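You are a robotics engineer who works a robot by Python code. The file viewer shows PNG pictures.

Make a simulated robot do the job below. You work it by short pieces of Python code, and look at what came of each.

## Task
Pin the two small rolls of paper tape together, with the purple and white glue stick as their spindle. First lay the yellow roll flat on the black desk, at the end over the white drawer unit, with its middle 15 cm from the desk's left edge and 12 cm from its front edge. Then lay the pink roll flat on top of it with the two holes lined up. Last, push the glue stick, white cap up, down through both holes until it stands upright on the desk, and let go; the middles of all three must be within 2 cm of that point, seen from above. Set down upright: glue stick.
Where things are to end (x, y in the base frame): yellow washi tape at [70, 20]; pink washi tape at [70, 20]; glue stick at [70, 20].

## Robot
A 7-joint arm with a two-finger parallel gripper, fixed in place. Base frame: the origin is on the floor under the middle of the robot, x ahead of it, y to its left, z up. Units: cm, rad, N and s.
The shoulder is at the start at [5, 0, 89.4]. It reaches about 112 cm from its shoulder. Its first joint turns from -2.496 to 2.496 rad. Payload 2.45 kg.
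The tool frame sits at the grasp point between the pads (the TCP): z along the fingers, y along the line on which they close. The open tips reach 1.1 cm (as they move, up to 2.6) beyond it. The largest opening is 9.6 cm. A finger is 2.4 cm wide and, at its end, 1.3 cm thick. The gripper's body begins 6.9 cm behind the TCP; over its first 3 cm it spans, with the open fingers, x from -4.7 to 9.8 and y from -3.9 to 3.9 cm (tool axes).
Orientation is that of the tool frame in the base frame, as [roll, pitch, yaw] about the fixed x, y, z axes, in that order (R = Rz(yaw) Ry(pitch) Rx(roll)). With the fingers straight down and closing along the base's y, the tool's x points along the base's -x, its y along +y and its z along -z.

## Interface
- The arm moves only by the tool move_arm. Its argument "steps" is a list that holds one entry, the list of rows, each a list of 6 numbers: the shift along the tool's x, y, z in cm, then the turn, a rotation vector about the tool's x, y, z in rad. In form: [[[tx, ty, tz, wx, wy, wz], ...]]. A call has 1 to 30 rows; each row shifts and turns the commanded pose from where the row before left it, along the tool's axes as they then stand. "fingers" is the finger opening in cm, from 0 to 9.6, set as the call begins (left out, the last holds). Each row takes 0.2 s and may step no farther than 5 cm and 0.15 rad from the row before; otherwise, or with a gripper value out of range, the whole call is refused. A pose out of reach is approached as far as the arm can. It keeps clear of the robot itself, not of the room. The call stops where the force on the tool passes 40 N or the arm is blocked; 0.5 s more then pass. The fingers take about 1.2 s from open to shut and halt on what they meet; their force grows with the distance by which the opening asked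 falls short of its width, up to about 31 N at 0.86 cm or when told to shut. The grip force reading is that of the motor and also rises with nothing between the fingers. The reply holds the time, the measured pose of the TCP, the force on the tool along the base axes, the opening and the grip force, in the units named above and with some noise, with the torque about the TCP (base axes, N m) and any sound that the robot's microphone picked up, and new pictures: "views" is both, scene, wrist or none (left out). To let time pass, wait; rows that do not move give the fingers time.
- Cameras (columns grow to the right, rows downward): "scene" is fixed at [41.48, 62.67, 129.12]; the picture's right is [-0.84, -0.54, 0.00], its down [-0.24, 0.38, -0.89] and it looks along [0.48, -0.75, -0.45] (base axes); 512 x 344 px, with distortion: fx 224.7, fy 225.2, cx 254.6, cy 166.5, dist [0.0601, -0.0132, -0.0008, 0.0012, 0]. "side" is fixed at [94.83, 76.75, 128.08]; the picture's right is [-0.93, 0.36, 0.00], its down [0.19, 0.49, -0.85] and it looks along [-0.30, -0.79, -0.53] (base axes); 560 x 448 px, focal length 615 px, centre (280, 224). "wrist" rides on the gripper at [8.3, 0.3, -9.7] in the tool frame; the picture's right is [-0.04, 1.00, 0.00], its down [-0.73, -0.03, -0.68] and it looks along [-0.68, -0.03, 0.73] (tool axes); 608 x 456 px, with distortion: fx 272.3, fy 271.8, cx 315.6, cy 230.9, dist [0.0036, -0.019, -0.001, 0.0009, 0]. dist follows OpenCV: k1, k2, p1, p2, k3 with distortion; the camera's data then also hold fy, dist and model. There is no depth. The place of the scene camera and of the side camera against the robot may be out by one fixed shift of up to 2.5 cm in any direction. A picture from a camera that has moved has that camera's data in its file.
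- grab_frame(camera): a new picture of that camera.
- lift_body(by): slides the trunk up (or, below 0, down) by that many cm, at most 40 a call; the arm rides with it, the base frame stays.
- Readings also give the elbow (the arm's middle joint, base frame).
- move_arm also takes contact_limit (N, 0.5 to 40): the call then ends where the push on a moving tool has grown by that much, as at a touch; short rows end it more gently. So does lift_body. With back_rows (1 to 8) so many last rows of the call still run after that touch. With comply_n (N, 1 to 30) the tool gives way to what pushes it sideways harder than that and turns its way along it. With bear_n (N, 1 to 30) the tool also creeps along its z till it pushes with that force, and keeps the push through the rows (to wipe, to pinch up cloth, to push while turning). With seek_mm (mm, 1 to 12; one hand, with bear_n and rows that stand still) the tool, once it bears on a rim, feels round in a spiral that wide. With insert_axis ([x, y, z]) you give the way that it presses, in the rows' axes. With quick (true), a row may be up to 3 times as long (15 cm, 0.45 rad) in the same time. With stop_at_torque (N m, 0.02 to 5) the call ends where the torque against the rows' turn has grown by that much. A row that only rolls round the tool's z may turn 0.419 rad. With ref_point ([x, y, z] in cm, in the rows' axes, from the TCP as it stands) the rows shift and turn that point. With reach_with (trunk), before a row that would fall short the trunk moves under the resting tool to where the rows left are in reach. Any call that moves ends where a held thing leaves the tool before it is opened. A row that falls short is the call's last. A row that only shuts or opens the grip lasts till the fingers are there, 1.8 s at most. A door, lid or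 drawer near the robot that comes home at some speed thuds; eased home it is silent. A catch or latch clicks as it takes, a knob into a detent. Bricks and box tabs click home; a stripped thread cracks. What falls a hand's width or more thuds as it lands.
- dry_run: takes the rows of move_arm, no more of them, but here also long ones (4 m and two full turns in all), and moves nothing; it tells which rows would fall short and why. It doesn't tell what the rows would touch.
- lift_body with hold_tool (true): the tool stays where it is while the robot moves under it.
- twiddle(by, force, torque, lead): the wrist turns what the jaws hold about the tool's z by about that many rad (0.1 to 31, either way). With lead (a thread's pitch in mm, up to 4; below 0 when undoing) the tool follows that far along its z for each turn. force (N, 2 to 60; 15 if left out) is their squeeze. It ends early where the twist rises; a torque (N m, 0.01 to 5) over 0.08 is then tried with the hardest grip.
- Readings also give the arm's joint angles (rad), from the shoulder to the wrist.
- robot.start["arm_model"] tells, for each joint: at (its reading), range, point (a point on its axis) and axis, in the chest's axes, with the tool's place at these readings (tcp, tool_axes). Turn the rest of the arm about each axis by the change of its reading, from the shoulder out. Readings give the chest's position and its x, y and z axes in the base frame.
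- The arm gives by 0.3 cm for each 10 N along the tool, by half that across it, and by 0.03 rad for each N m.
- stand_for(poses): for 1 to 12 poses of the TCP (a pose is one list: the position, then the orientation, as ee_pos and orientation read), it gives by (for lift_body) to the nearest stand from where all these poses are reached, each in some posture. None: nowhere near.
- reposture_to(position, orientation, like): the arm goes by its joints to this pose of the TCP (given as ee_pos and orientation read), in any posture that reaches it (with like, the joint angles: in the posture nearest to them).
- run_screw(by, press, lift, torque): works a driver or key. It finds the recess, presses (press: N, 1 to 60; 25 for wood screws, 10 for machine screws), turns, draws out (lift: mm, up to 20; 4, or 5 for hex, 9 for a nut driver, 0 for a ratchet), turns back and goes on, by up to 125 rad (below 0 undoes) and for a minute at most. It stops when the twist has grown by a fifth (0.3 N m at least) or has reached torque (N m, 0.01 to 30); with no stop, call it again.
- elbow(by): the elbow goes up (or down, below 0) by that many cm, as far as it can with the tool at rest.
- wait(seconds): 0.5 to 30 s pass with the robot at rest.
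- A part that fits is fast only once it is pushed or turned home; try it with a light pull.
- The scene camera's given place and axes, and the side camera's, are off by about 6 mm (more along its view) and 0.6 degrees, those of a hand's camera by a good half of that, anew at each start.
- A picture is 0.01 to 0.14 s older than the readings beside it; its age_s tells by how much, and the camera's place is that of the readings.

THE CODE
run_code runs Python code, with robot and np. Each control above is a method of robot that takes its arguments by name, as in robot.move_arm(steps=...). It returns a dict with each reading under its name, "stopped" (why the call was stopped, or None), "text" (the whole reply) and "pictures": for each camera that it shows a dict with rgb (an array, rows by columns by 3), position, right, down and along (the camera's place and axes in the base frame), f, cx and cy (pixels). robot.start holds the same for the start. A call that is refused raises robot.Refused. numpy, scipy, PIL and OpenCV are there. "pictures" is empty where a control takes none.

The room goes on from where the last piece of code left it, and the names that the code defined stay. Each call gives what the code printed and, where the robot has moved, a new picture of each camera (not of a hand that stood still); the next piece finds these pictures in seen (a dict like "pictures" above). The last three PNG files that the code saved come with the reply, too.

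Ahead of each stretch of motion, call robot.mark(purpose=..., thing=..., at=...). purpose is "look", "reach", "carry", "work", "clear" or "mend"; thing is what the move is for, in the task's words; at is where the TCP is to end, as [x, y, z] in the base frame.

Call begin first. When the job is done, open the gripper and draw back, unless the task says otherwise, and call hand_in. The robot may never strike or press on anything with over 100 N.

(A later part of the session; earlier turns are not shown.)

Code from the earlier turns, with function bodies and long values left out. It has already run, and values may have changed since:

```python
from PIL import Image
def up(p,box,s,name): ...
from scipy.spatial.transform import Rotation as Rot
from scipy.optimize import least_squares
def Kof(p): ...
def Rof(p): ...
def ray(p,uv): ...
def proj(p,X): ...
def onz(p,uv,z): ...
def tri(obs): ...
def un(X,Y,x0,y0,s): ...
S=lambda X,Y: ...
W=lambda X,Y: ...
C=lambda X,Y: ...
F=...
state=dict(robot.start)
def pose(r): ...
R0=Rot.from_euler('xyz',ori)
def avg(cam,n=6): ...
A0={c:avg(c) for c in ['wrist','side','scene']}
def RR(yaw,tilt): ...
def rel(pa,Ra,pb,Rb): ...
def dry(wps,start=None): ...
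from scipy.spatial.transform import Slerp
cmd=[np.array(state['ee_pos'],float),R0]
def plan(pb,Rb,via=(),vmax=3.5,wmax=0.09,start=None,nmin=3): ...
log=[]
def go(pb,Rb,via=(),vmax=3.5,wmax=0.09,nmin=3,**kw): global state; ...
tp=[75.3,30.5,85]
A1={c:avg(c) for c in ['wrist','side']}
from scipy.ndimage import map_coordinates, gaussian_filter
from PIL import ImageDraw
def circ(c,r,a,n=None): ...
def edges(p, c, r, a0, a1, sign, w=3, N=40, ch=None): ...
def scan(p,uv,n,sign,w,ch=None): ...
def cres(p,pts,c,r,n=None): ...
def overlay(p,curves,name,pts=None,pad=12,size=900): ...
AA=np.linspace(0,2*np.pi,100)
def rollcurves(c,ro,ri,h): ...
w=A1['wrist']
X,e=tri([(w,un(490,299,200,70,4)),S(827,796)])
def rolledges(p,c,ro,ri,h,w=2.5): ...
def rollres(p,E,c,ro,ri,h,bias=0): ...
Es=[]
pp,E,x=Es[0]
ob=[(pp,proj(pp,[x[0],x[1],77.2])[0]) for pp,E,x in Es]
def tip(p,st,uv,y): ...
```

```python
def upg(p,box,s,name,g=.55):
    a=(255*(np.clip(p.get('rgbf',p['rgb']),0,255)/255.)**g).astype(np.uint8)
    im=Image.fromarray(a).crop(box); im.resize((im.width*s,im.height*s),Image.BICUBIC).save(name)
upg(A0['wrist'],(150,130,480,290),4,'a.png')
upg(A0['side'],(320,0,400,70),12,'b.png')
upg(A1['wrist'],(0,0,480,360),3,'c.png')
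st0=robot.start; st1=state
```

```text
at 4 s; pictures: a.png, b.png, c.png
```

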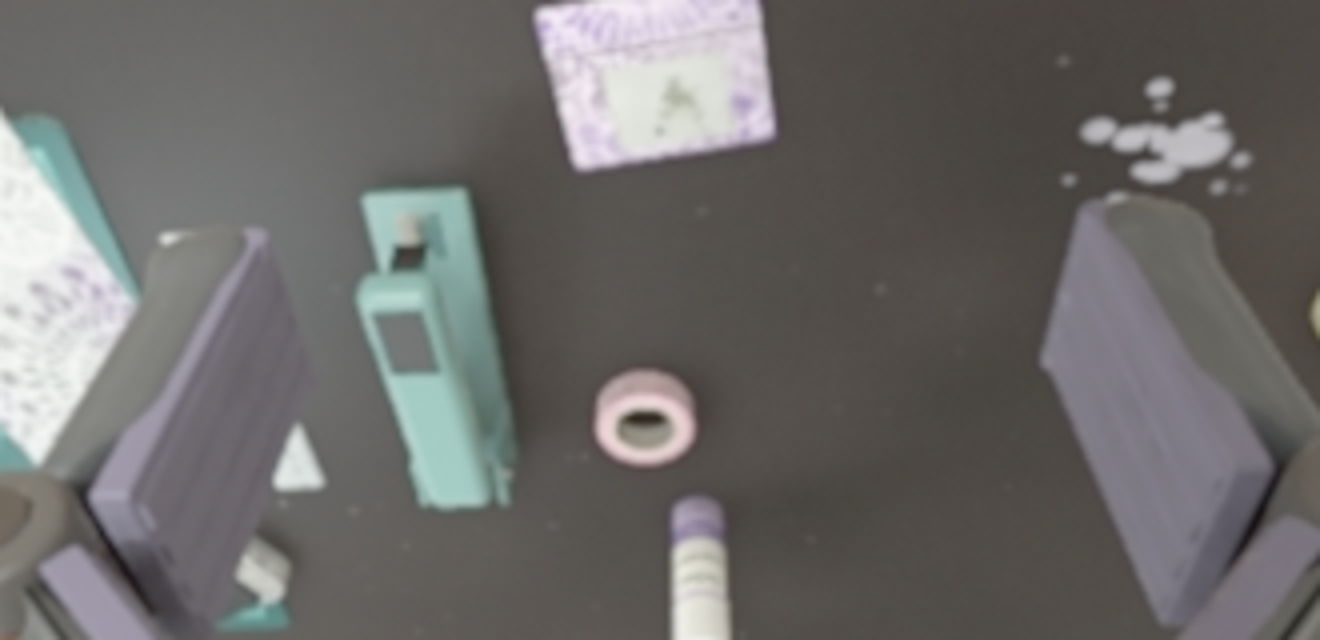

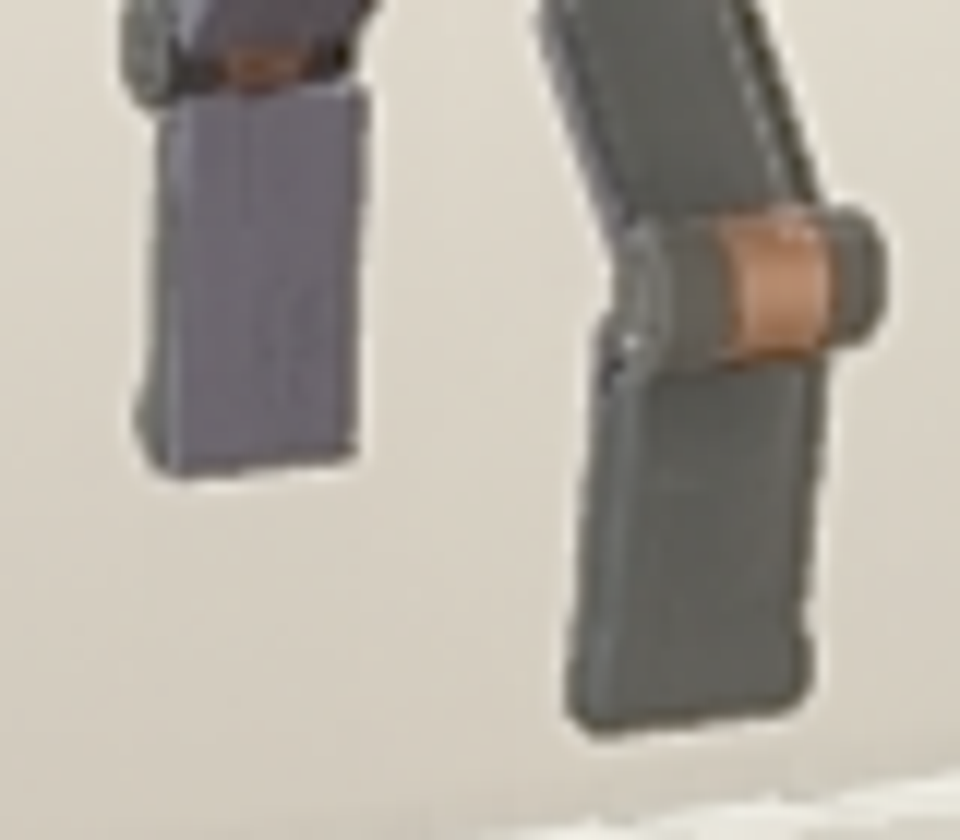

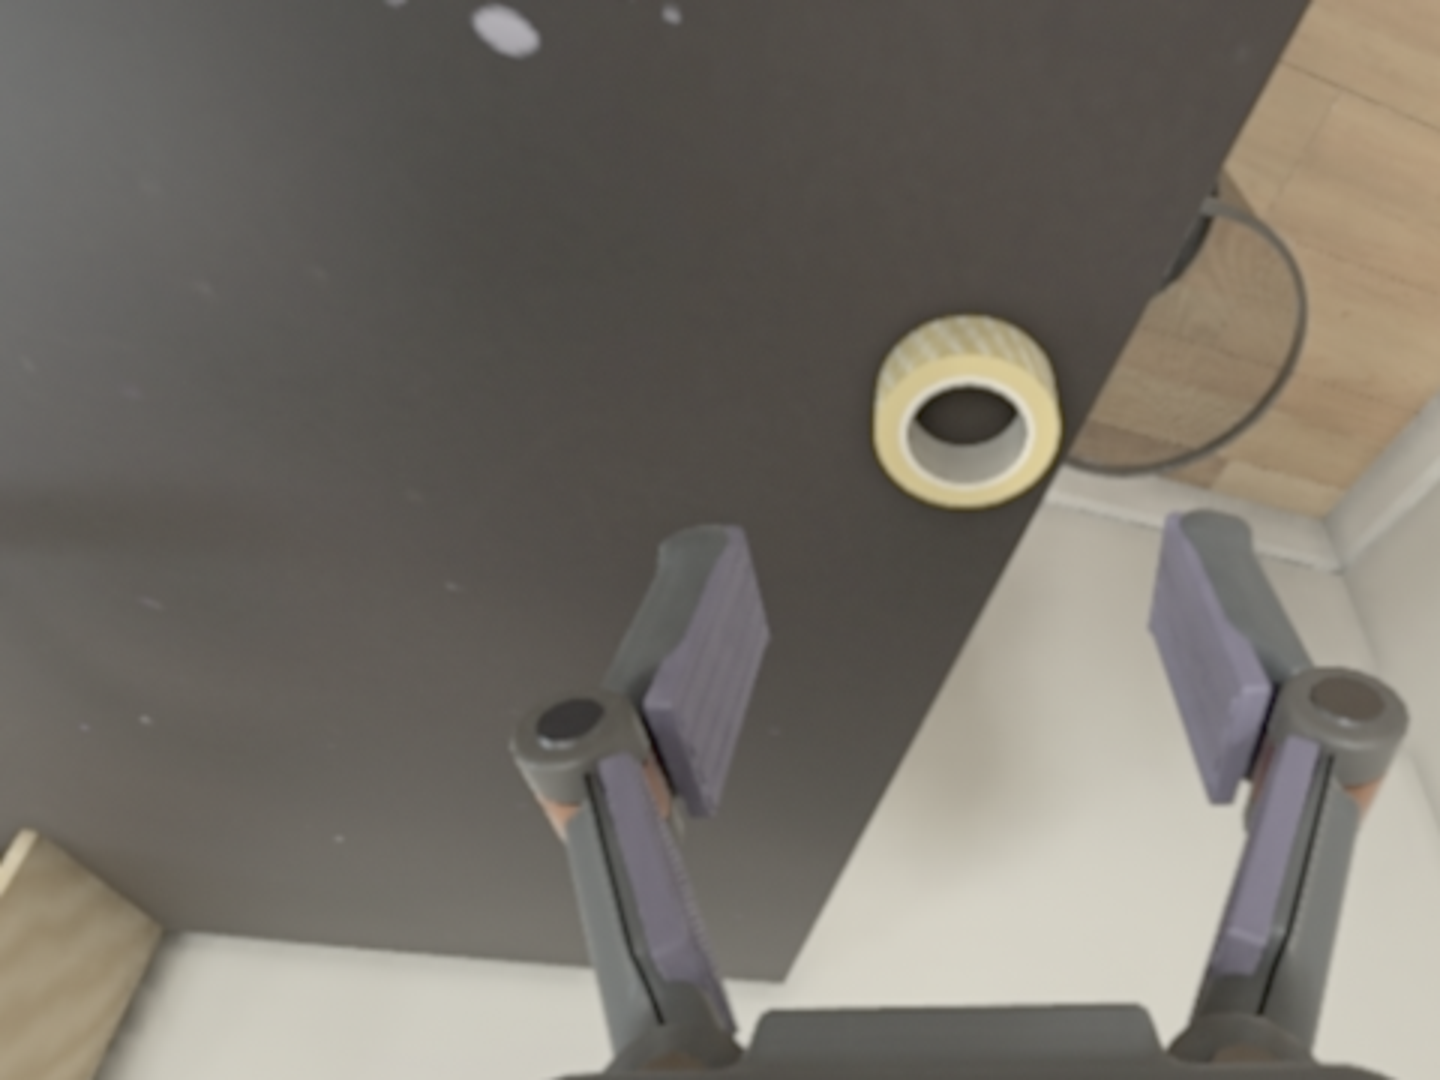

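```python
def centroid(p,uv,r=3):
    g=p.get('rgbf',p['rgb']).astype(float).mean(2); u,v=uv
    for _ in range(3):
        ys,xs=np.mgrid[int(round(v))-r-1:int(round(v))+r+2,int(round(u))-r-1:int(round(u))+r+2]
        m=(np.hypot(xs-u,ys-v)<=r)&(ys>=0); a=g[ys,xs]; lo=np.percentile(a[m],10); wv=np.clip(a-lo-.25*(a[m].max()-lo),0,None)*m
        u,v=(wv*xs).sum()/wv.sum(),(wv*ys).sum()/wv.sum()
    return (u,v)
views={'w0':(A0['wrist'],'w',st0),'w1':(A1['wrist'],'w',st1),'s':(A0['side'],'s',None),'c':(A0['scene'],'c',None)}
s4=lambda X,Y:un(X,Y,80,180,4); w4=lambda X,Y:un(X,Y,150,130,4); w3=lambda X,Y:un(X,Y,0,0,3); c7=lambda X,Y:un(X,Y,180,160,7)
OBS=[] # name, view, uv, sigma
def add(n,v,uv,sg=.4,r=None):
    if r: uv=centroid(views[v][0],uv,r)
    OBS.append((n,v,np.array(uv,float),sg))
add('dA','s',s4(851,561),.3,5);add('dA','w1',w3(505,30),.6)
for n,a,b,r in [('dB',(911,590),(1218,187),3),('dC',(954,590),(1241,159),3),('dD',(993,488),(1160,87),4),('dE',(923,467),(1098,130),None),('dF',(855,469),(1069,180),3),('dG',(918,609),(1241,189),2),('dH',(642,386),(880,289),3)]:
    add(n,'s',s4(*a),.4,r);add(n,'w0',w4(*b),.4,r)
add('dG','w1',w3(672,14),.6,5)
add('dD','c',c7(574,633),.5,2);add('dE','c',c7(563,588),.5);add('dA','c',c7(446,603),.5,2)
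add('dfar','w1',w3(784,982),.7);add('dfar','c',(98.5,208),1.)
add('dnear','s',(453,363),1.);add('dnear','w0',(574,83),1.)
for n,v in zip(['w1','s','w0'],ob): add('Y',n,v[1],.3)
add('Y','c',c7(205,695),.5)
for k in ['pink top','glue top','card1','card3','card4']:
    for n,o in zip(['s','w0','c'],F[k]): add(k,n,o[1],.5)
# fingertips: (view, state, side sign, x sign, opening key, uv)
FT=[('w0',st0,-1,1,9.61,w4(266,231)),('w0',st0,-1,-1,9.61,w4(315,385)),('w0',st0,1,1,9.61,w4(1082,207)),('w0',st0,1,-1,9.61,w4(1041,360)),
('w1',st1,-1,1,7.,w3(742,528)),('w1',st1,-1,-1,7.,w3(770,636)),('w1',st1,1,1,7.,w3(1167,515)),('w1',st1,1,-1,7.,w3(1148,624)),
('s',st0,-1,-1,9.61,un(170,478,320,0,12)),('s',st0,-1,1,9.61,un(358,462,320,0,12)),('s',st1,-1,-1,7.,un(157,637,250,230,8)),('s',st1,-1,1,7.,un(287,598,250,230,8))]
def corr(p,kind,x):
    i={'w':0,'s':6,'c':12}[kind]; q=dict(p); M=Rof(p)
    q['position']=np.array(p['position'])+M@x[i:i+3]+(x[18:21] if kind!='w' else 0)
    M=M@Rot.from_rotvec(x[i+3:i+6]).as_matrix(); q['right'],q['down'],q['along']=M.T
    return q
def BA(extra=None,verbose=True):
    names=sorted({o[0] for o in OBS}); ops=sorted({f[4] for f in FT}); wv=[k for k in views if views[k][1]=='w']
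    X0=[]
    for n in names:
        oo=[(views[o[1]][0],o[2]) for o in OBS if o[0]==n]
        X0.append(onz(*oo[0],75.2) if n[0]=='d' else tri(oo)[0])
    n0=23+len(ops); n1=n0+6*len(wv)
    x0=np.r_[np.zeros(21),75.2,1.15,[2.]*len(ops),np.zeros(6*len(wv)),np.ravel(X0)]
    def cams(x):
        cs={k:corr(v[0],v[1],x) for k,v in views.items()}; c2=dict(cs)
        for j,k in enumerate(wv): c2[k]=corr(cs[k],'w',x[n0+6*j:n0+6*j+6])
        return cs,c2
    def res(x):
        cs,c2=cams(x); X=dict(zip(names,x[n1:].reshape(-1,3))); r=[]
        for n,v,uv,sg in OBS: r+=list((proj(c2[v],X[n])[0]-uv)/sg)
        for v,st,sy,sx,op,uv in FT:
            pm,Rm=pose(st); r+=list((proj(cs[v],pm+Rm.apply([sx*x[22],sy*op/2,x[23+ops.index(op)]]))[0]-uv)/.8)
        r+=[(X[n][2]-x[21])/.02 for n in names if n[0]=='d']
        r+=list(x[:21]/np.r_[[.2]*3,[.004]*3,[.4,.4,.8],[.007]*3,[.4,.4,.8],[.007]*3,[1.2]*3])
        r+=list(x[n0:n1]/np.tile([.03]*3+[.001]*3,len(wv)))
        r+=[(x[23+ops.index(9.61)]-1.1)/.07]
        if extra: r+=extra(x,X)
        return np.array(r)
    s=least_squares(res,x0,loss='soft_l1',f_scale=1.5); x=s.x
    sd=np.sqrt(np.diag(np.linalg.inv(s.jac.T@s.jac)))
    X=dict(zip(names,x[n1:].reshape(-1,3)))
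    if verbose:
        print('wrist',x[:3],np.degrees(x[3:6]),'sd',sd[:3],np.degrees(sd[3:6]));print('side',x[6:9],np.degrees(x[9:12]),'scene',x[12:15],np.degrees(x[15:18]),'shift',x[18:21])
        print('desk',x[21],sd[21],'halfw',x[22],dict(zip(ops,x[23:n0].round(2))))
        print({k:v.round(2).tolist() for k,v in X.items()})
        print('rms',np.sqrt(np.mean(s.fun**2)),[(o[0],o[1],s.fun[2*i:2*i+2].round(1)) for i,o in enumerate(OBS) if abs(s.fun[2*i:2*i+2]).max()>1.8], s.fun[2*len(OBS):2*len(OBS)+2*len(FT)].round(1))
    return x,X
cal,XX=BA()
```

```text
wrist [-0.07 -0.06 -0.17] [-0.19 -0.1   0.03] sd [0.04 0.06 0.07] [0.14 0.12 0.11]
side [-0.14  0.2   0.66] [-0.13  0.19  0.32] scene [-0.02 -0.08 -0.61] [-0.13  0.1   0.32] shift [ 0.88  0.15 -1.11]
desk 74.7511113844412 0.11070049498455463 halfw 1.1812523807353301 {7.0: np.float64(2.29), 9.61: np.float64(1.09)}
{'Y': [77.77, 31.69, 76.18], 'card1': [68.58, 5.44, 74.84], 'card3': [63.22, -3.32, 74.94], 'card4': [69.7, -2.38, 74.95], 'dA': [72.86, 21.39, 74.75], 'dB': [71.62, 23.33, 74.75], 'dC': [70.41, 23.83, 74.75], 'dD': [67.18, 19.82, 74.75], 'dE': [68.87, 17.92, 74.75], 'dF': [71.04, 17.22, 74.75], 'dG': [71.79, 24.25, 74.75], 'dH': [76.19, 10.22, 74.75], 'dfar': [131.24, 34.66, 74.75], 'dnear': [58.18, 35.04, 74.75], 'glue top': [90.73, 1.95, 83.39], 'pink top': [82.81, -0.39, 76.24]}
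rms 0.5413372416478068 [] [-2.1  0.7 -1.  -0.9 -0.3 -1.   0.1 -0.3  2.7  0.5  1.9  0.7 -0.6 -0.4
 -0.1  0.8  0.9 -0.1 -0.1 -0.5  0.4  0.8  0.1  0.1]
at 4 s; pictures: none, as the robot has not moved
```

```python
cmd[0]=pose(state)[0]
robot.mark(purpose='reach',thing='yellow washi tape',at=[77.33,31.53,77.8])
go([77.33,31.53,77.8],RR(20,12),vmax=2.2)
st2=state;A2={c:avg(c) for c in ['wrist','side']}
w=corr(A2['wrist'],'w',cal)
overlay(w,rollcurves(XX['Y'],2.25,1.5,1.5),'a.png',pad=50)
upg(A2['side'],(240,290,350,420),8,'b.png')
```

```text
t: 5.5
ee_pos: [77.34, 31.25, 78.5]
orientation: [-3.127, 0.209, -2.799]
wrist_force: [-2.7, -3.8, 12.6]
moment: [-0.58, -0.02, -0.18]
opening: 7.2
gripper_force: 5.4
joint angles: [-0.197, 0.522, -0.152, 0.002, -0.045, 0.456, 0.166]
elbow: [52.28, 19.08, 107.64]
joints allow a turn about the tool's z of: [2.967, -3.142]
trunk travel left (down, up): [-55.4, 8.6]
chest position: [-0.08, 0.06, 97.99]
chest axes: [[1.0, -0.0003, 0.0006], [0.0003, 1.0, 0.0002], [-0.0006, -0.0002, 1.0]]
err [ 0.01 -0.28  0.7 ] [-0.78 -0.25 -0.54]
at 5 s; pictures: scene, wrist, side, a.png, b.png
```

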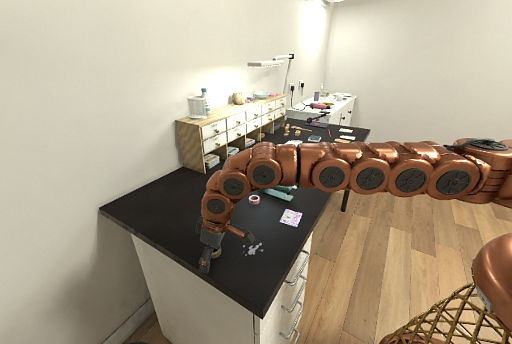

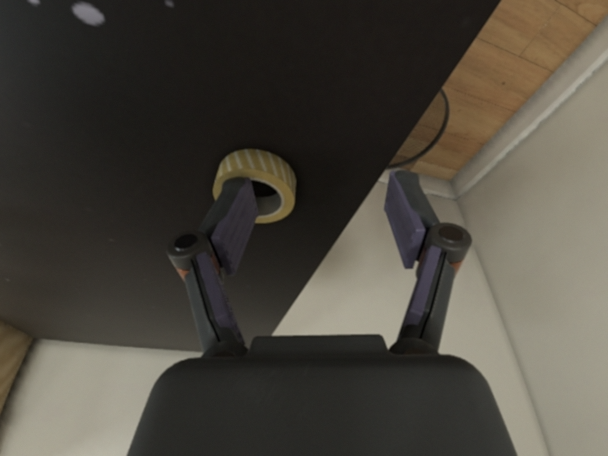

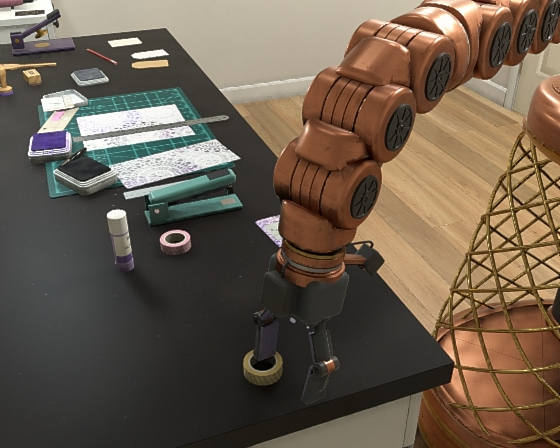

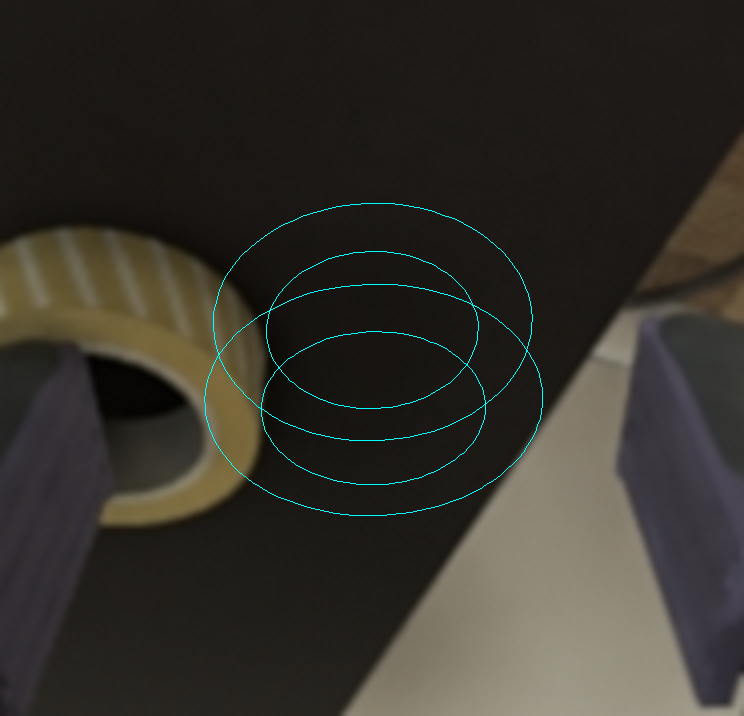

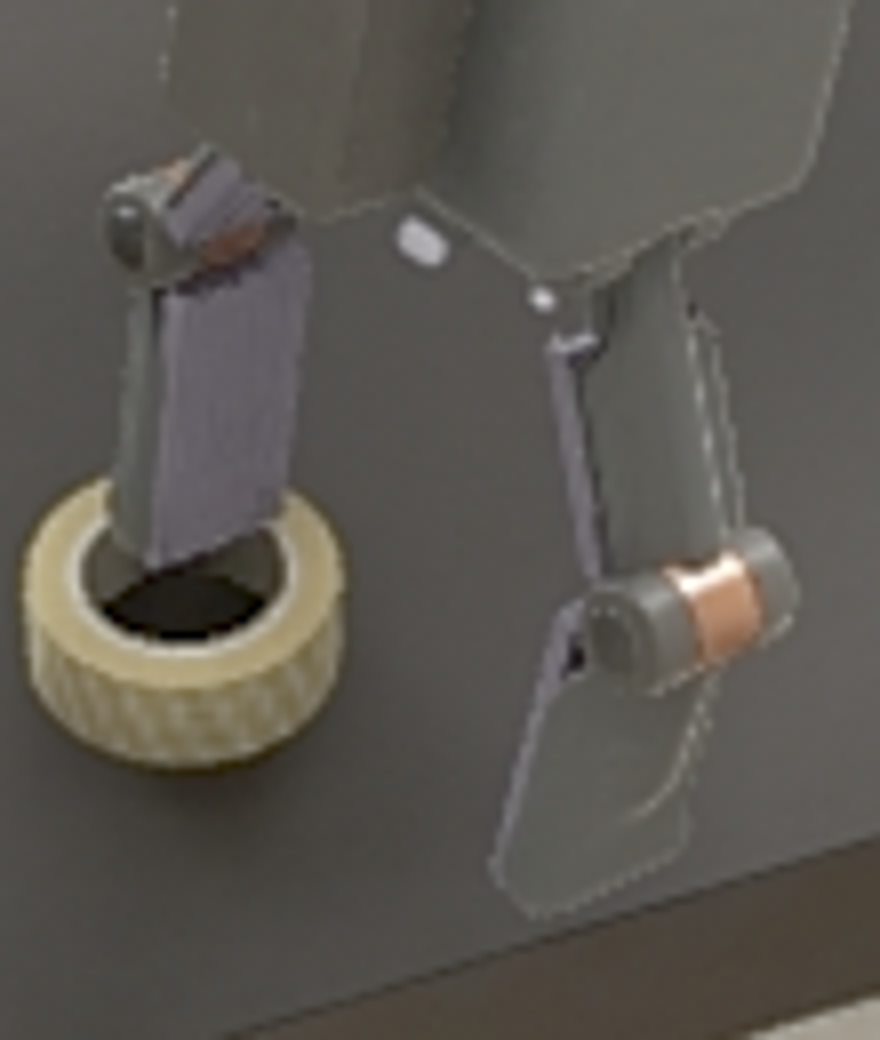

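```python
print(np.array(plan([77.33,31.53,77.8],RR(20,12),vmax=2.2,start=[pose(st1)[0],RR(20,12)])[0]))
robot.mark(purpose='mend',thing='yellow washi tape',at=[77.2,31.4,81])
go([77.2,31.4,81.0],RR(20,12),vmax=1.0)
st3=state;A3={c:avg(c) for c in ['wrist','side']}
upg(A3['wrist'],(180,80,460,280),4,'a.png')
upg(A3['side'],(230,290,350,420),8,'b.png')
```

```text
[[-0.03  0.02  0.56  0.    0.    0.  ]
 [-0.09  0.05  1.39  0.    0.    0.  ]
 [-0.11  0.06  1.81  0.    0.    0.  ]
 [-0.11  0.06  1.81  0.    0.    0.  ]
 [-0.09  0.05  1.39  0.    0.    0.  ]
 [-0.03  0.02  0.56  0.    0.    0.  ]]
t: 6.8
ee_pos: [77.08, 31.29, 81.0]
orientation: [-3.142, 0.211, -2.797]
wrist_force: [-0.6, -0.5, 0.6]
moment: [0.0, -0.01, 0.01]
opening: 7.0
gripper_force: 0.0
joint angles: [-0.187, 0.503, -0.157, 0.01, -0.014, 0.461, 0.157]
elbow: [52.09, 18.85, 110.13]
joints allow a turn about the tool's z of: [2.967, -3.142]
trunk travel left (down, up): [-55.4, 8.6]
chest position: [0.04, -0.0, 97.96]
chest axes: [[1.0, 0.0001, 0.0], [-0.0001, 1.0, -0.0002], [0.0, 0.0002, 1.0]]
err [-0.12 -0.11  0.  ] [ 0.05 -0.08 -0.25]
at 7 s; pictures: scene, wrist, side, a.png, b.png
```

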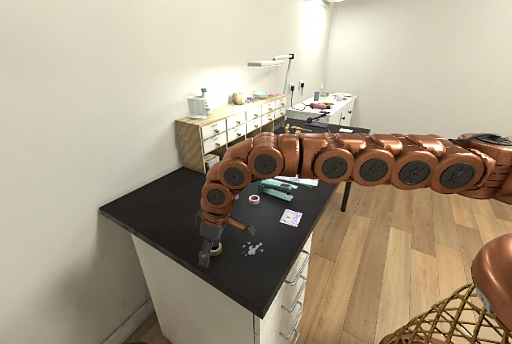

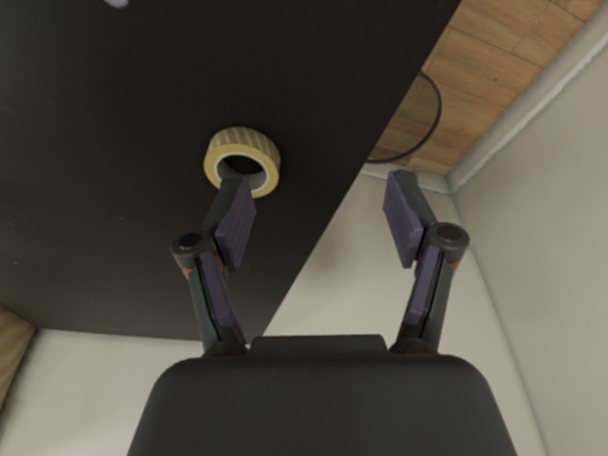

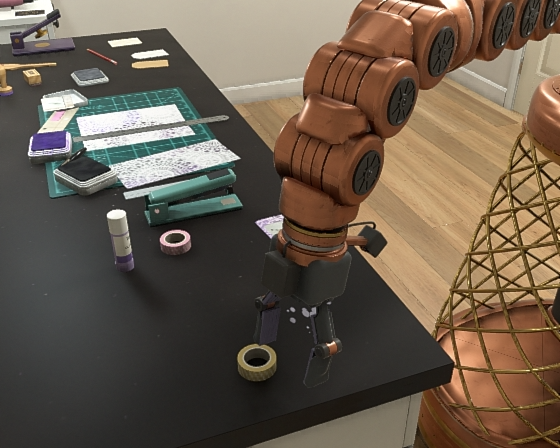

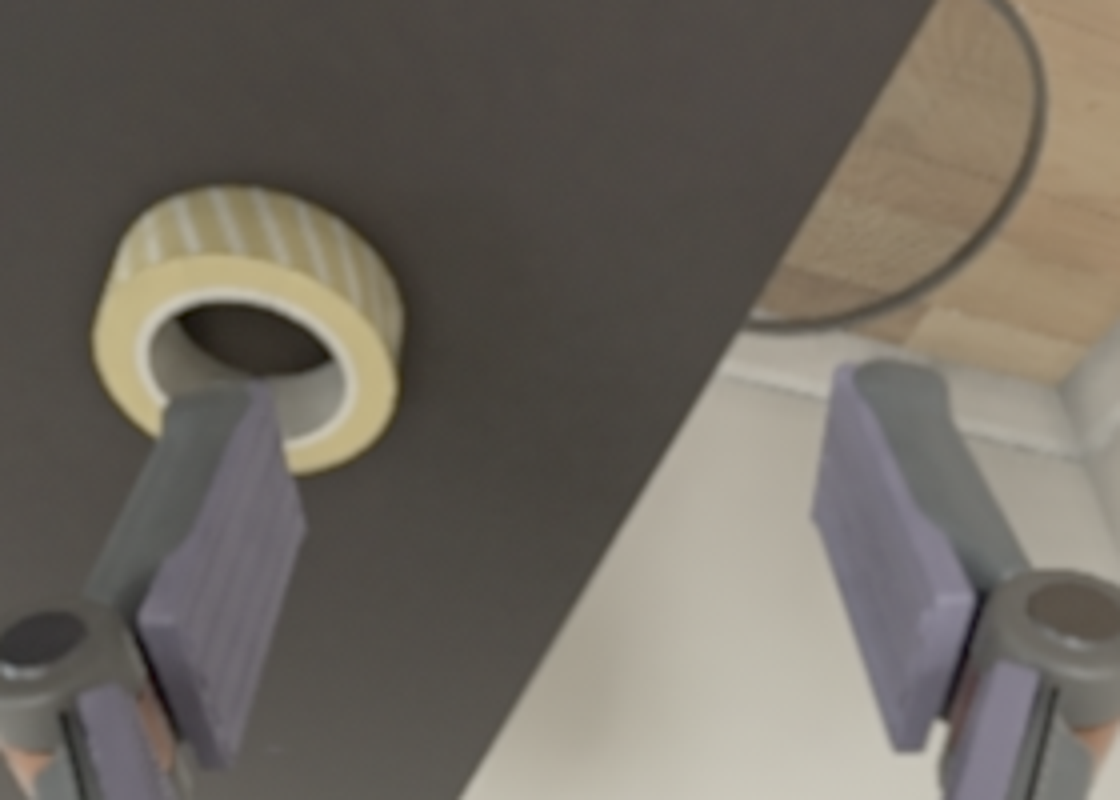

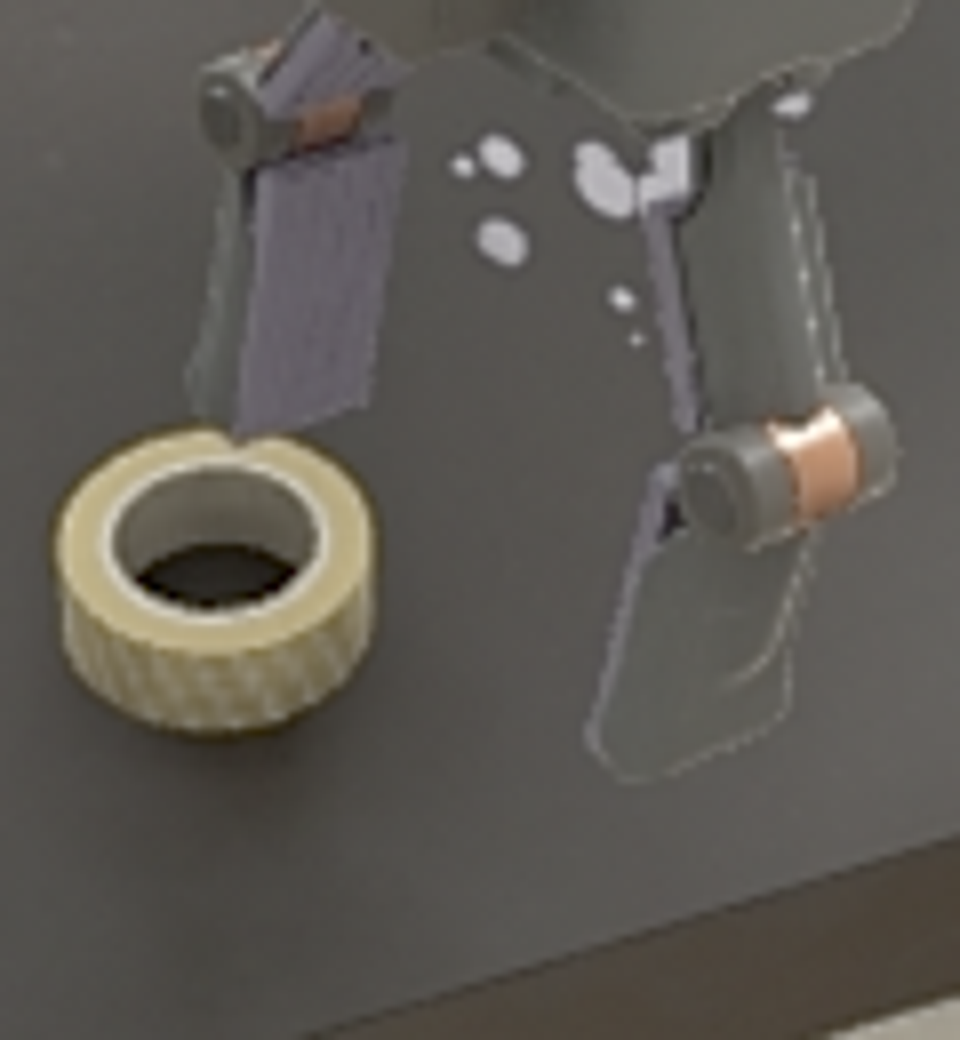

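```python
def fitroll(p,c0,ro=2.25,ri=1.5,h=1.5,keys=('ot','it','ob','ib'),free=(0,1),name=None,mask=None,ws=(5,3,2)):
    x=np.r_[c0,ro,ri,h]; free=list(free)
    for wd in ws:
        E=rolledges(p,x[:3],*x[3:],w=wd); E={k:E[k] for k in keys}
        if mask is not None: E={k:v[mask(v)] for k,v in E.items()}; E={k:v for k,v in E.items() if len(v)}
        def f(y):
            z=x.copy(); z[free]=y; return rollres(p,E,z[:3],*z[3:])
        s=least_squares(f,x[free],loss='cauchy',f_scale=.5 if wd<4 else 1.5); x[free]=s.x
    if name: overlay(p,rollcurves(x[:3],*x[3:]),name,np.vstack(list(E.values())))
    return x.round(3),round(float(np.median(abs(s.fun))),2)
w=corr(A3['wrist'],'w',cal); sd=corr(A3['side'],'s',cal)
print(fitroll(w,onz(w,un(247,375,180,80,4),76.25),free=(0,1,3,4,5),name='a.png'))
print(fitroll(sd,onz(sd,un(217,538,230,290,8),76.25),free=(0,1,3,4,5),name='b.png',ws=(2,2)))
w=corr(avg('wrist',3),'w',cal)
print(fitroll(w,onz(w,un(247,375,180,80,4),76.25),free=(0,1,3,4,5)))
```

```text
(array([79.7 , 27.37, 76.25,  2.21,  1.45,  1.49]), 0.11)
(array([79.75, 27.41, 76.25,  2.22,  1.45,  1.5 ]), 0.09)
(array([79.7 , 27.37, 76.25,  2.2 ,  1.45,  1.5 ]), 0.11)
at 7 s; pictures: a.png, b.png
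```

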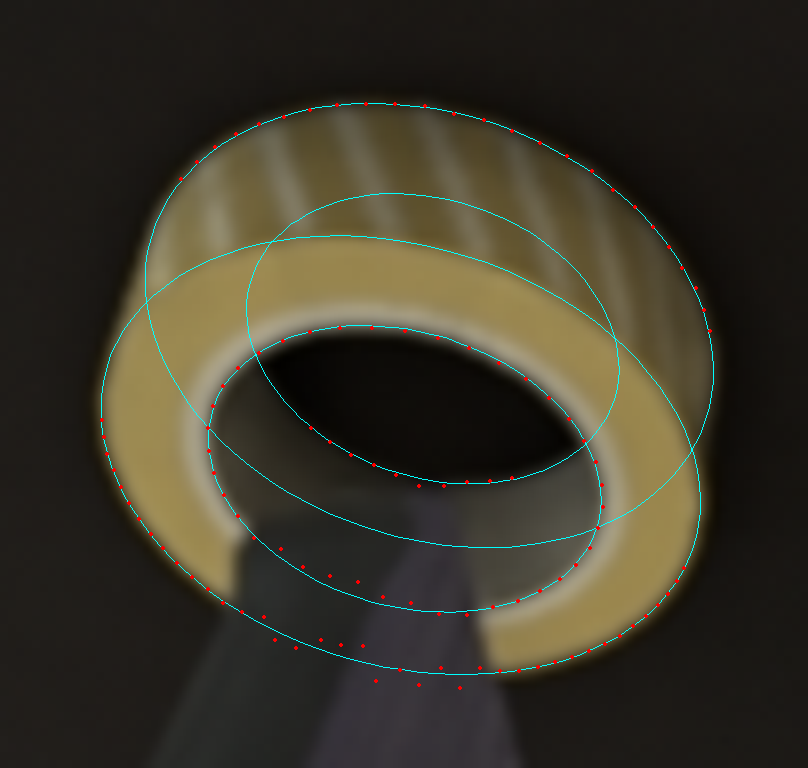

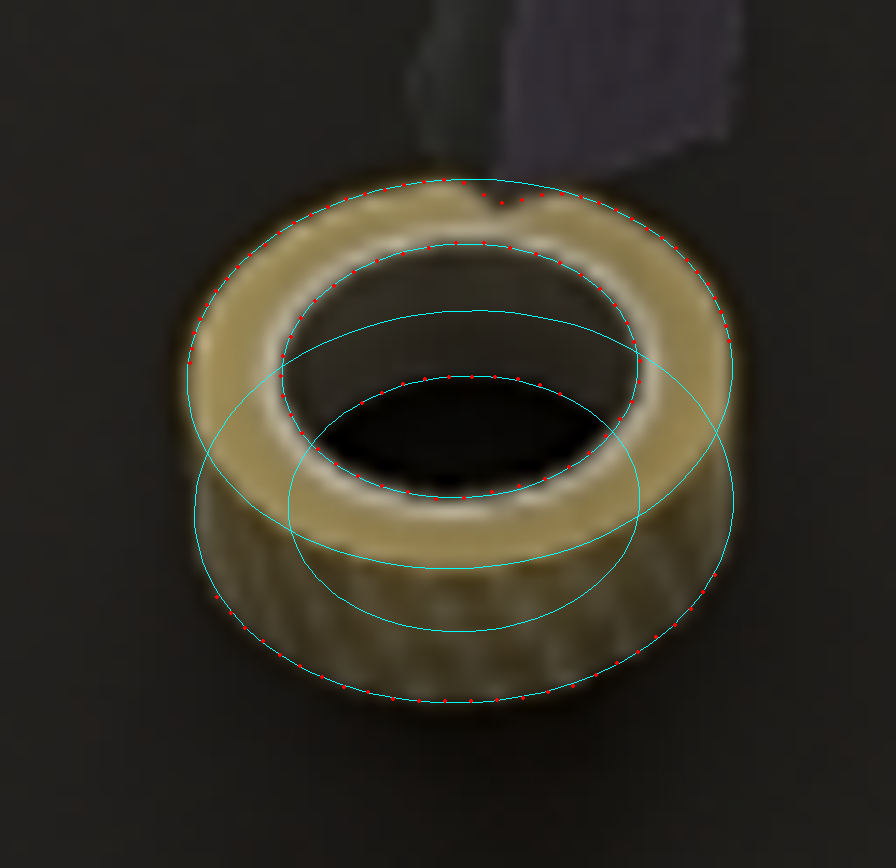

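```python
cmd[0]=pose(state)[0]
robot.mark(purpose='mend',thing='yellow washi tape',at=[79.28,27.23,77.8])
go([79.28,27.23,77.8],RR(20,12),via=[[79.0,27.2,81.3],[79.1,27.15,81.0]],vmax=2,contact_limit=5)
st4=state;A4={c:avg(c,3) for c in ['wrist','side']}
w=corr(A4['wrist'],'w',cal)
print(fitroll(w,[79.7,27.4,76.25],2.21,1.45,free=(0,1,3,4,5),name='a.png'))
```

```text
t: 10.1
ee_pos: [79.35, 27.22, 77.78]
orientation: [-3.142, 0.209, -2.797]
wrist_force: [-0.6, -0.3, -0.3]
moment: [0.05, -0.02, -0.02]
opening: 7.0
gripper_force: 0.0
joint angles: [-0.159, 0.531, -0.133, -0.009, -0.023, 0.459, 0.08]
elbow: [53.37, 16.11, 106.7]
joints allow a turn about the tool's z of: [2.967, -2.967]
trunk travel left (down, up): [-55.4, 8.6]
chest position: [0.04, -0.0, 97.96]
chest axes: [[1.0, 0.0, 0.0], [0.0, 1.0, -0.0002], [0.0, 0.0002, 1.0]]
err [ 0.07 -0.01 -0.02] [ 0.01  0.03 -0.25]
(array([79.64, 27.42, 76.25,  2.19,  1.45,  1.5 ]), 0.1)
at 10 s; pictures: scene, wrist, side, a.png
```

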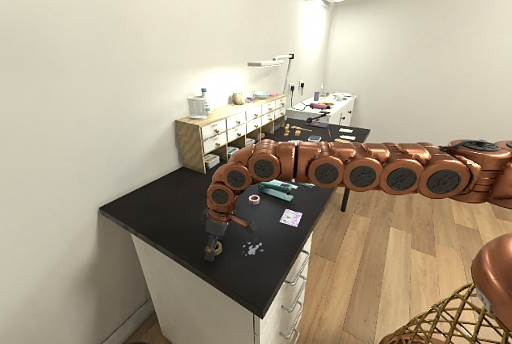

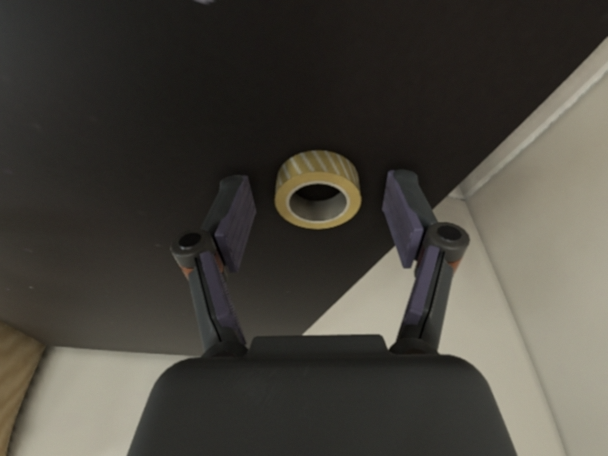

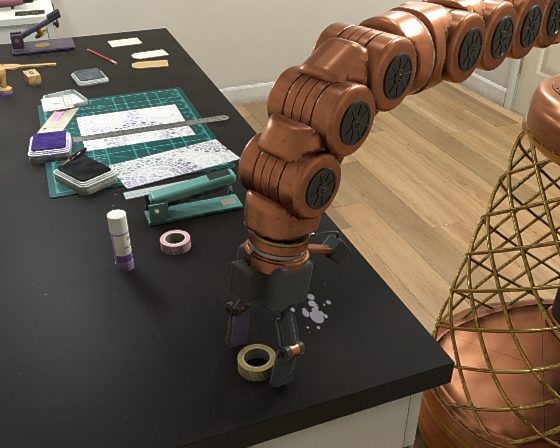

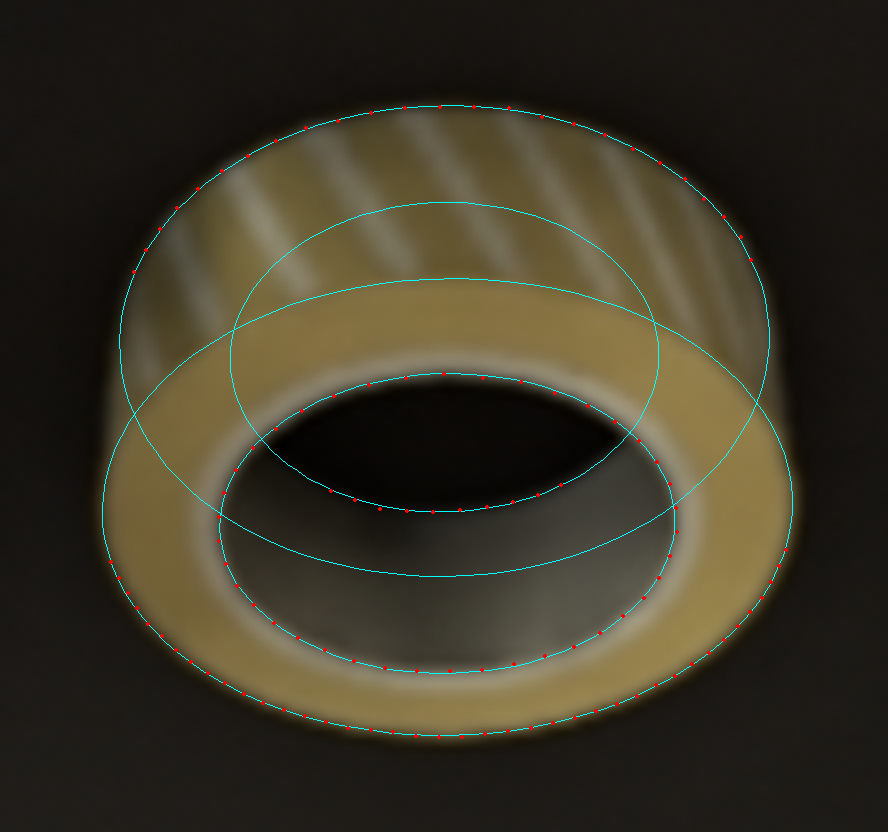

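```python
def grip(f,n=1):
    global state
    r=robot.move_arm(steps=[[[0]*6]*n],fingers=f); state=r; log.append(r); print(r['text']); return r
robot.mark(purpose='reach',thing='yellow washi tape',at=[79.3,27.2,77.8])
grip(3.95)
st5=state;A5={c:avg(c,3) for c in ['wrist']}
w=corr(A5['wrist'],'w',cal)
yr=fitroll(w,[79.65,27.4,76.25],2.2,1.45,free=(0,1,2),name='a.png');print(yr)
```

```text
t: 11.1
ee_pos: [79.36, 27.23, 77.77]
orientation: [-3.142, 0.209, -2.797]
wrist_force: [0.4, -0.6, -0.1]
mean force: [0.09, 0.12, 0.01]
moment: [-0.02, 0.03, 0.0]
opening: 4.34
gripper_force: 10.8
joint angles: [-0.159, 0.532, -0.133, -0.009, -0.023, 0.459, 0.082]
elbow: [53.67, 16.04, 106.65]
joints allow a turn about the tool's z of: [2.967, -2.967]
trunk travel left (down, up): [-55.4, 8.6]
chest position: [0.05, -0.0, 97.96]
chest axes: [[1.0, 0.0, -0.0001], [0.0, 1.0, -0.0002], [0.0001, 0.0002, 1.0]]
(array([79.64, 27.46, 76.22,  2.2 ,  1.45,  1.5 ]), 0.1)
at 11 s; pictures: scene, wrist, side, a.png
```

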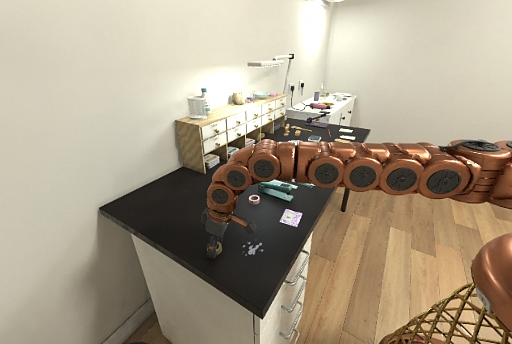

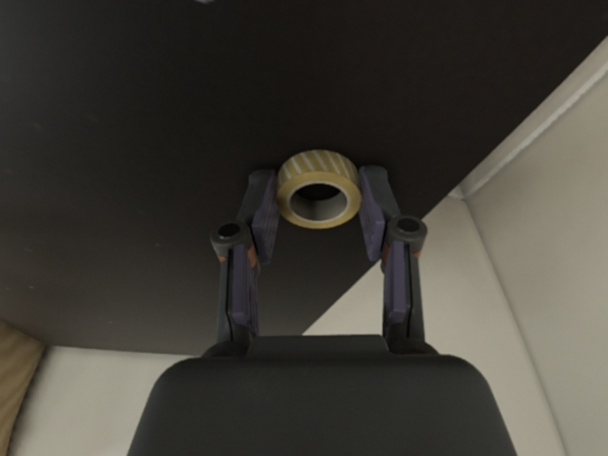

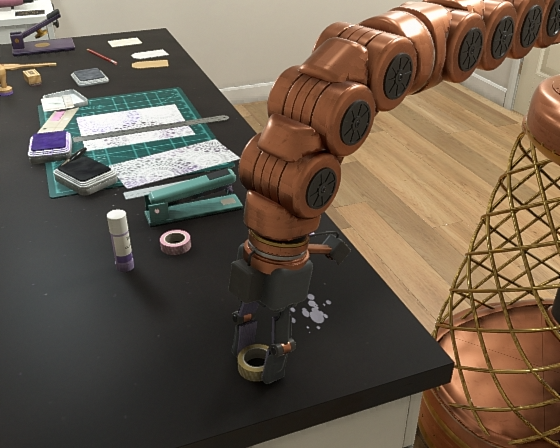

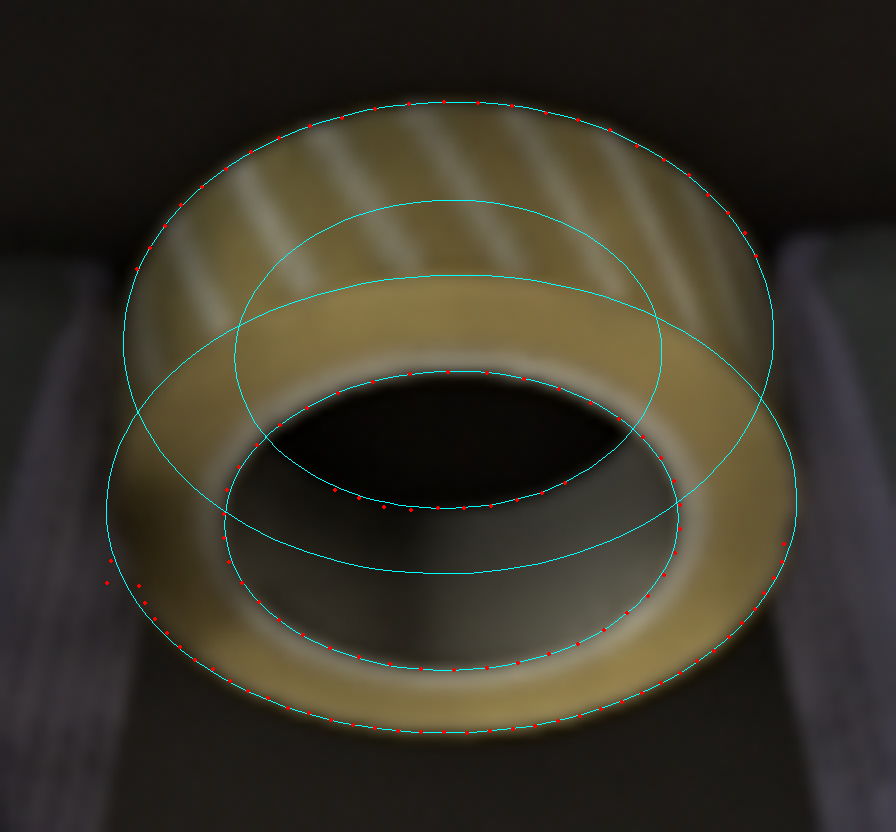

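```python
robot.mark(purpose='carry',thing='yellow washi tape',at=[69.72,19.8,77.75])
r=go([69.72,19.8,78.5],RR(17,12),via=[[79.2,27.2,82.5],[69.72,19.8,82.5]],vmax=2.5)
if r and not r['stopped']:
    w=corr(avg('wrist',2),'w',cal)
    q=fitroll(w,pose(state)[0]+[.29,.21,-1.55],2.2,1.45,free=(0,1,2));print(q)
    if q[1]<.3:
        go([69.72,19.8,77.7],RR(17,12),vmax=.25,contact_limit=3)
        A6={c:avg(c,3) for c in ['wrist']}; st6=state
        w=corr(A6['wrist'],'w',cal)
        print(fitroll(w,[70,20,76.25],2.2,1.45,free=(0,1,2),name='a.png'))
```

```text
t: 13.6
ee_pos: [69.78, 19.76, 78.59]
orientation: [3.139, 0.21, -2.842]
wrist_force: [-0.2, 0.5, -0.5]
moment: [0.0, -0.01, 0.01]
opening: 4.34
gripper_force: 10.9
joint angles: [-0.122, 0.351, -0.148, 0.284, 0.192, 0.244, -0.031]
elbow: [47.93, 13.5, 118.52]
joints allow a turn about the tool's z of: [2.967, -2.967]
trunk travel left (down, up): [-55.4, 8.6]
chest position: [0.04, -0.0, 97.96]
chest axes: [[1.0, 0.0, 0.0], [0.0, 1.0, -0.0002], [0.0, 0.0002, 1.0]]
err [ 0.06 -0.04  0.09] [0.15 0.01 0.2 ]
(array([70.03, 20.07, 77.03,  2.2 ,  1.45,  1.5 ]), 0.1)
t: 14.9
ee_pos: [69.83, 19.79, 77.77]
orientation: [3.139, 0.208, -2.842]
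wrist_force: [-1.0, 0.4, -0.5]
moment: [-0.01, -0.02, 0.02]
opening: 4.34
gripper_force: 11.3
joint angles: [-0.12, 0.356, -0.148, 0.284, 0.188, 0.241, -0.031]
elbow: [48.36, 13.13, 117.99]
joints allow a turn about the tool's z of: [2.967, -2.967]
trunk travel left (down, up): [-55.4, 8.6]
chest position: [0.05, -0.01, 97.96]
chest axes: [[1.0, 0.0, -0.0001], [0.0, 1.0, -0.0002], [0.0001, 0.0002, 1.0]]
err [ 0.11 -0.01  0.07] [0.11 0.12 0.2 ]
(array([70.16, 19.92, 76.28,  2.2 ,  1.45,  1.5 ]), 0.1)
at 15 s; pictures: scene, wrist, side, a.png
```

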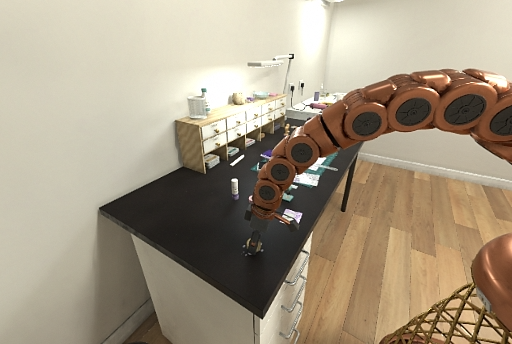

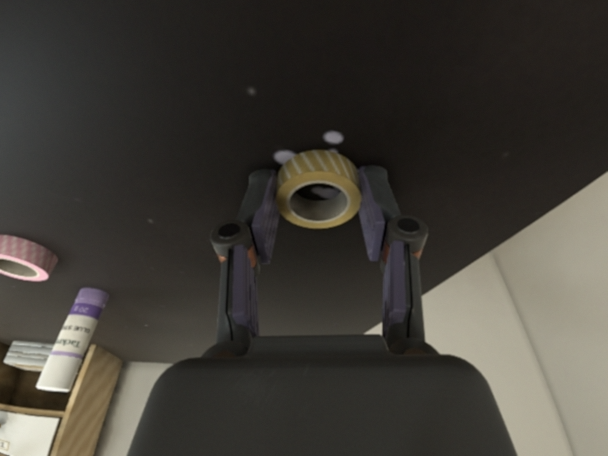

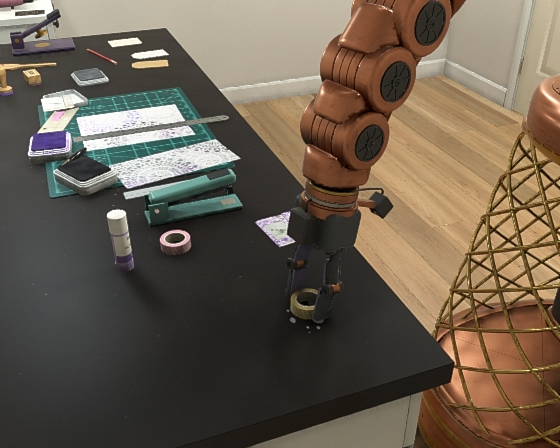

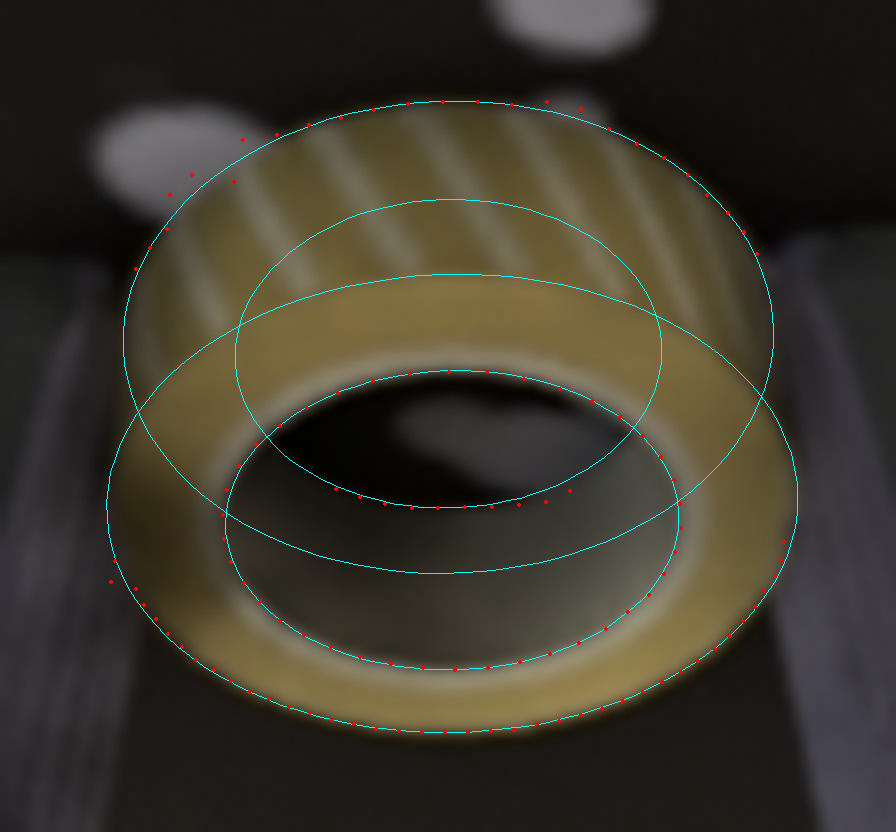

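```python
robot.mark(purpose='clear',thing='yellow washi tape',at=[69.8,19.8,77.8])
grip(6.8)
st7=state;A7={c:avg(c,4) for c in ['wrist','side']}
ms=[]
for a,st in [(A0,st0),(A1,st1),(A2,st2),(A3,st3),(A4,st4),(A5,st5),(A6,st6),(A7,st7)]:
    pm,Rm=pose(st); t=Rm.inv().apply(a['wrist']['position']-pm); Rc=Rm.inv()*Rot.from_matrix(Rof(a['wrist'])); ms.append((t,Rc))
    print(t,np.degrees((Rc*ms[0][1].inv()).as_rotvec()),a['wrist']['spread'])
w=corr(A7['wrist'],'w',cal); sd=corr(A7['side'],'s',cal)
print(fitroll(w,[70.1,20,76.25],2.2,1.45,free=(0,1,2)))
print('pink',fitroll(sd,XX['pink top']*[1,1,0]+[0,0,76.25],2.3,1.45,free=(0,1,3,4,5),keys=('ot','it','ob'),ws=(2,2),name='a.png'))
upg(A7['wrist'],(0,220,140,400),6,'b.png',.9)
```

```text
t: 15.7
ee_pos: [69.84, 19.8, 77.76]
orientation: [3.139, 0.208, -2.842]
wrist_force: [-0.3, -0.1, -0.4]
mean force: [-0.17, -0.08, -0.09]
moment: [0.0, 0.0, 0.01]
opening: 6.76
gripper_force: 0.1
joint angles: [-0.12, 0.356, -0.148, 0.283, 0.188, 0.241, -0.031]
elbow: [48.36, 13.13, 117.99]
joints allow a turn about the tool's z of: [2.967, -2.967]
trunk travel left (down, up): [-55.4, 8.6]
chest position: [0.05, -0.0, 97.96]
chest axes: [[1.0, 0.0, -0.0001], [0.0, 1.0, -0.0002], [0.0001, 0.0002, 1.0]]
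[ 8.08  0.34 -9.64] [0. 0. 0.] [0. 0. 0.]
[ 8.24  0.23 -9.64] [ 0.02 -0.04 -0.06] [0. 0. 0.]
[ 8.36  0.34 -9.56] [-0.02 -0.09  0.05] [0. 0. 0.]
[ 8.21  0.37 -9.5 ] [ 0.07 -0.05  0.09] [0. 0. 0.]
[ 8.32  0.42 -9.54] [-0.02 -0.05  0.06] [0. 0. 0.]
[ 8.31  0.42 -9.54] [-0.   -0.05  0.06] [0. 0. 0.]
[ 8.3   0.32 -9.59] [-0.01 -0.12  0.08] [0. 0. 0.]
[ 8.31  0.32 -9.6 ] [-0.   -0.14  0.08] [0. 0. 0.]
(array([70.15, 19.93, 76.26,  2.2 ,  1.45,  1.5 ]), 0.11)
pink (array([82.87, -0.39, 76.25,  2.23,  1.42,  1.49]), 0.09)
at 16 s; pictures: scene, wrist, side, a.png, b.png
```

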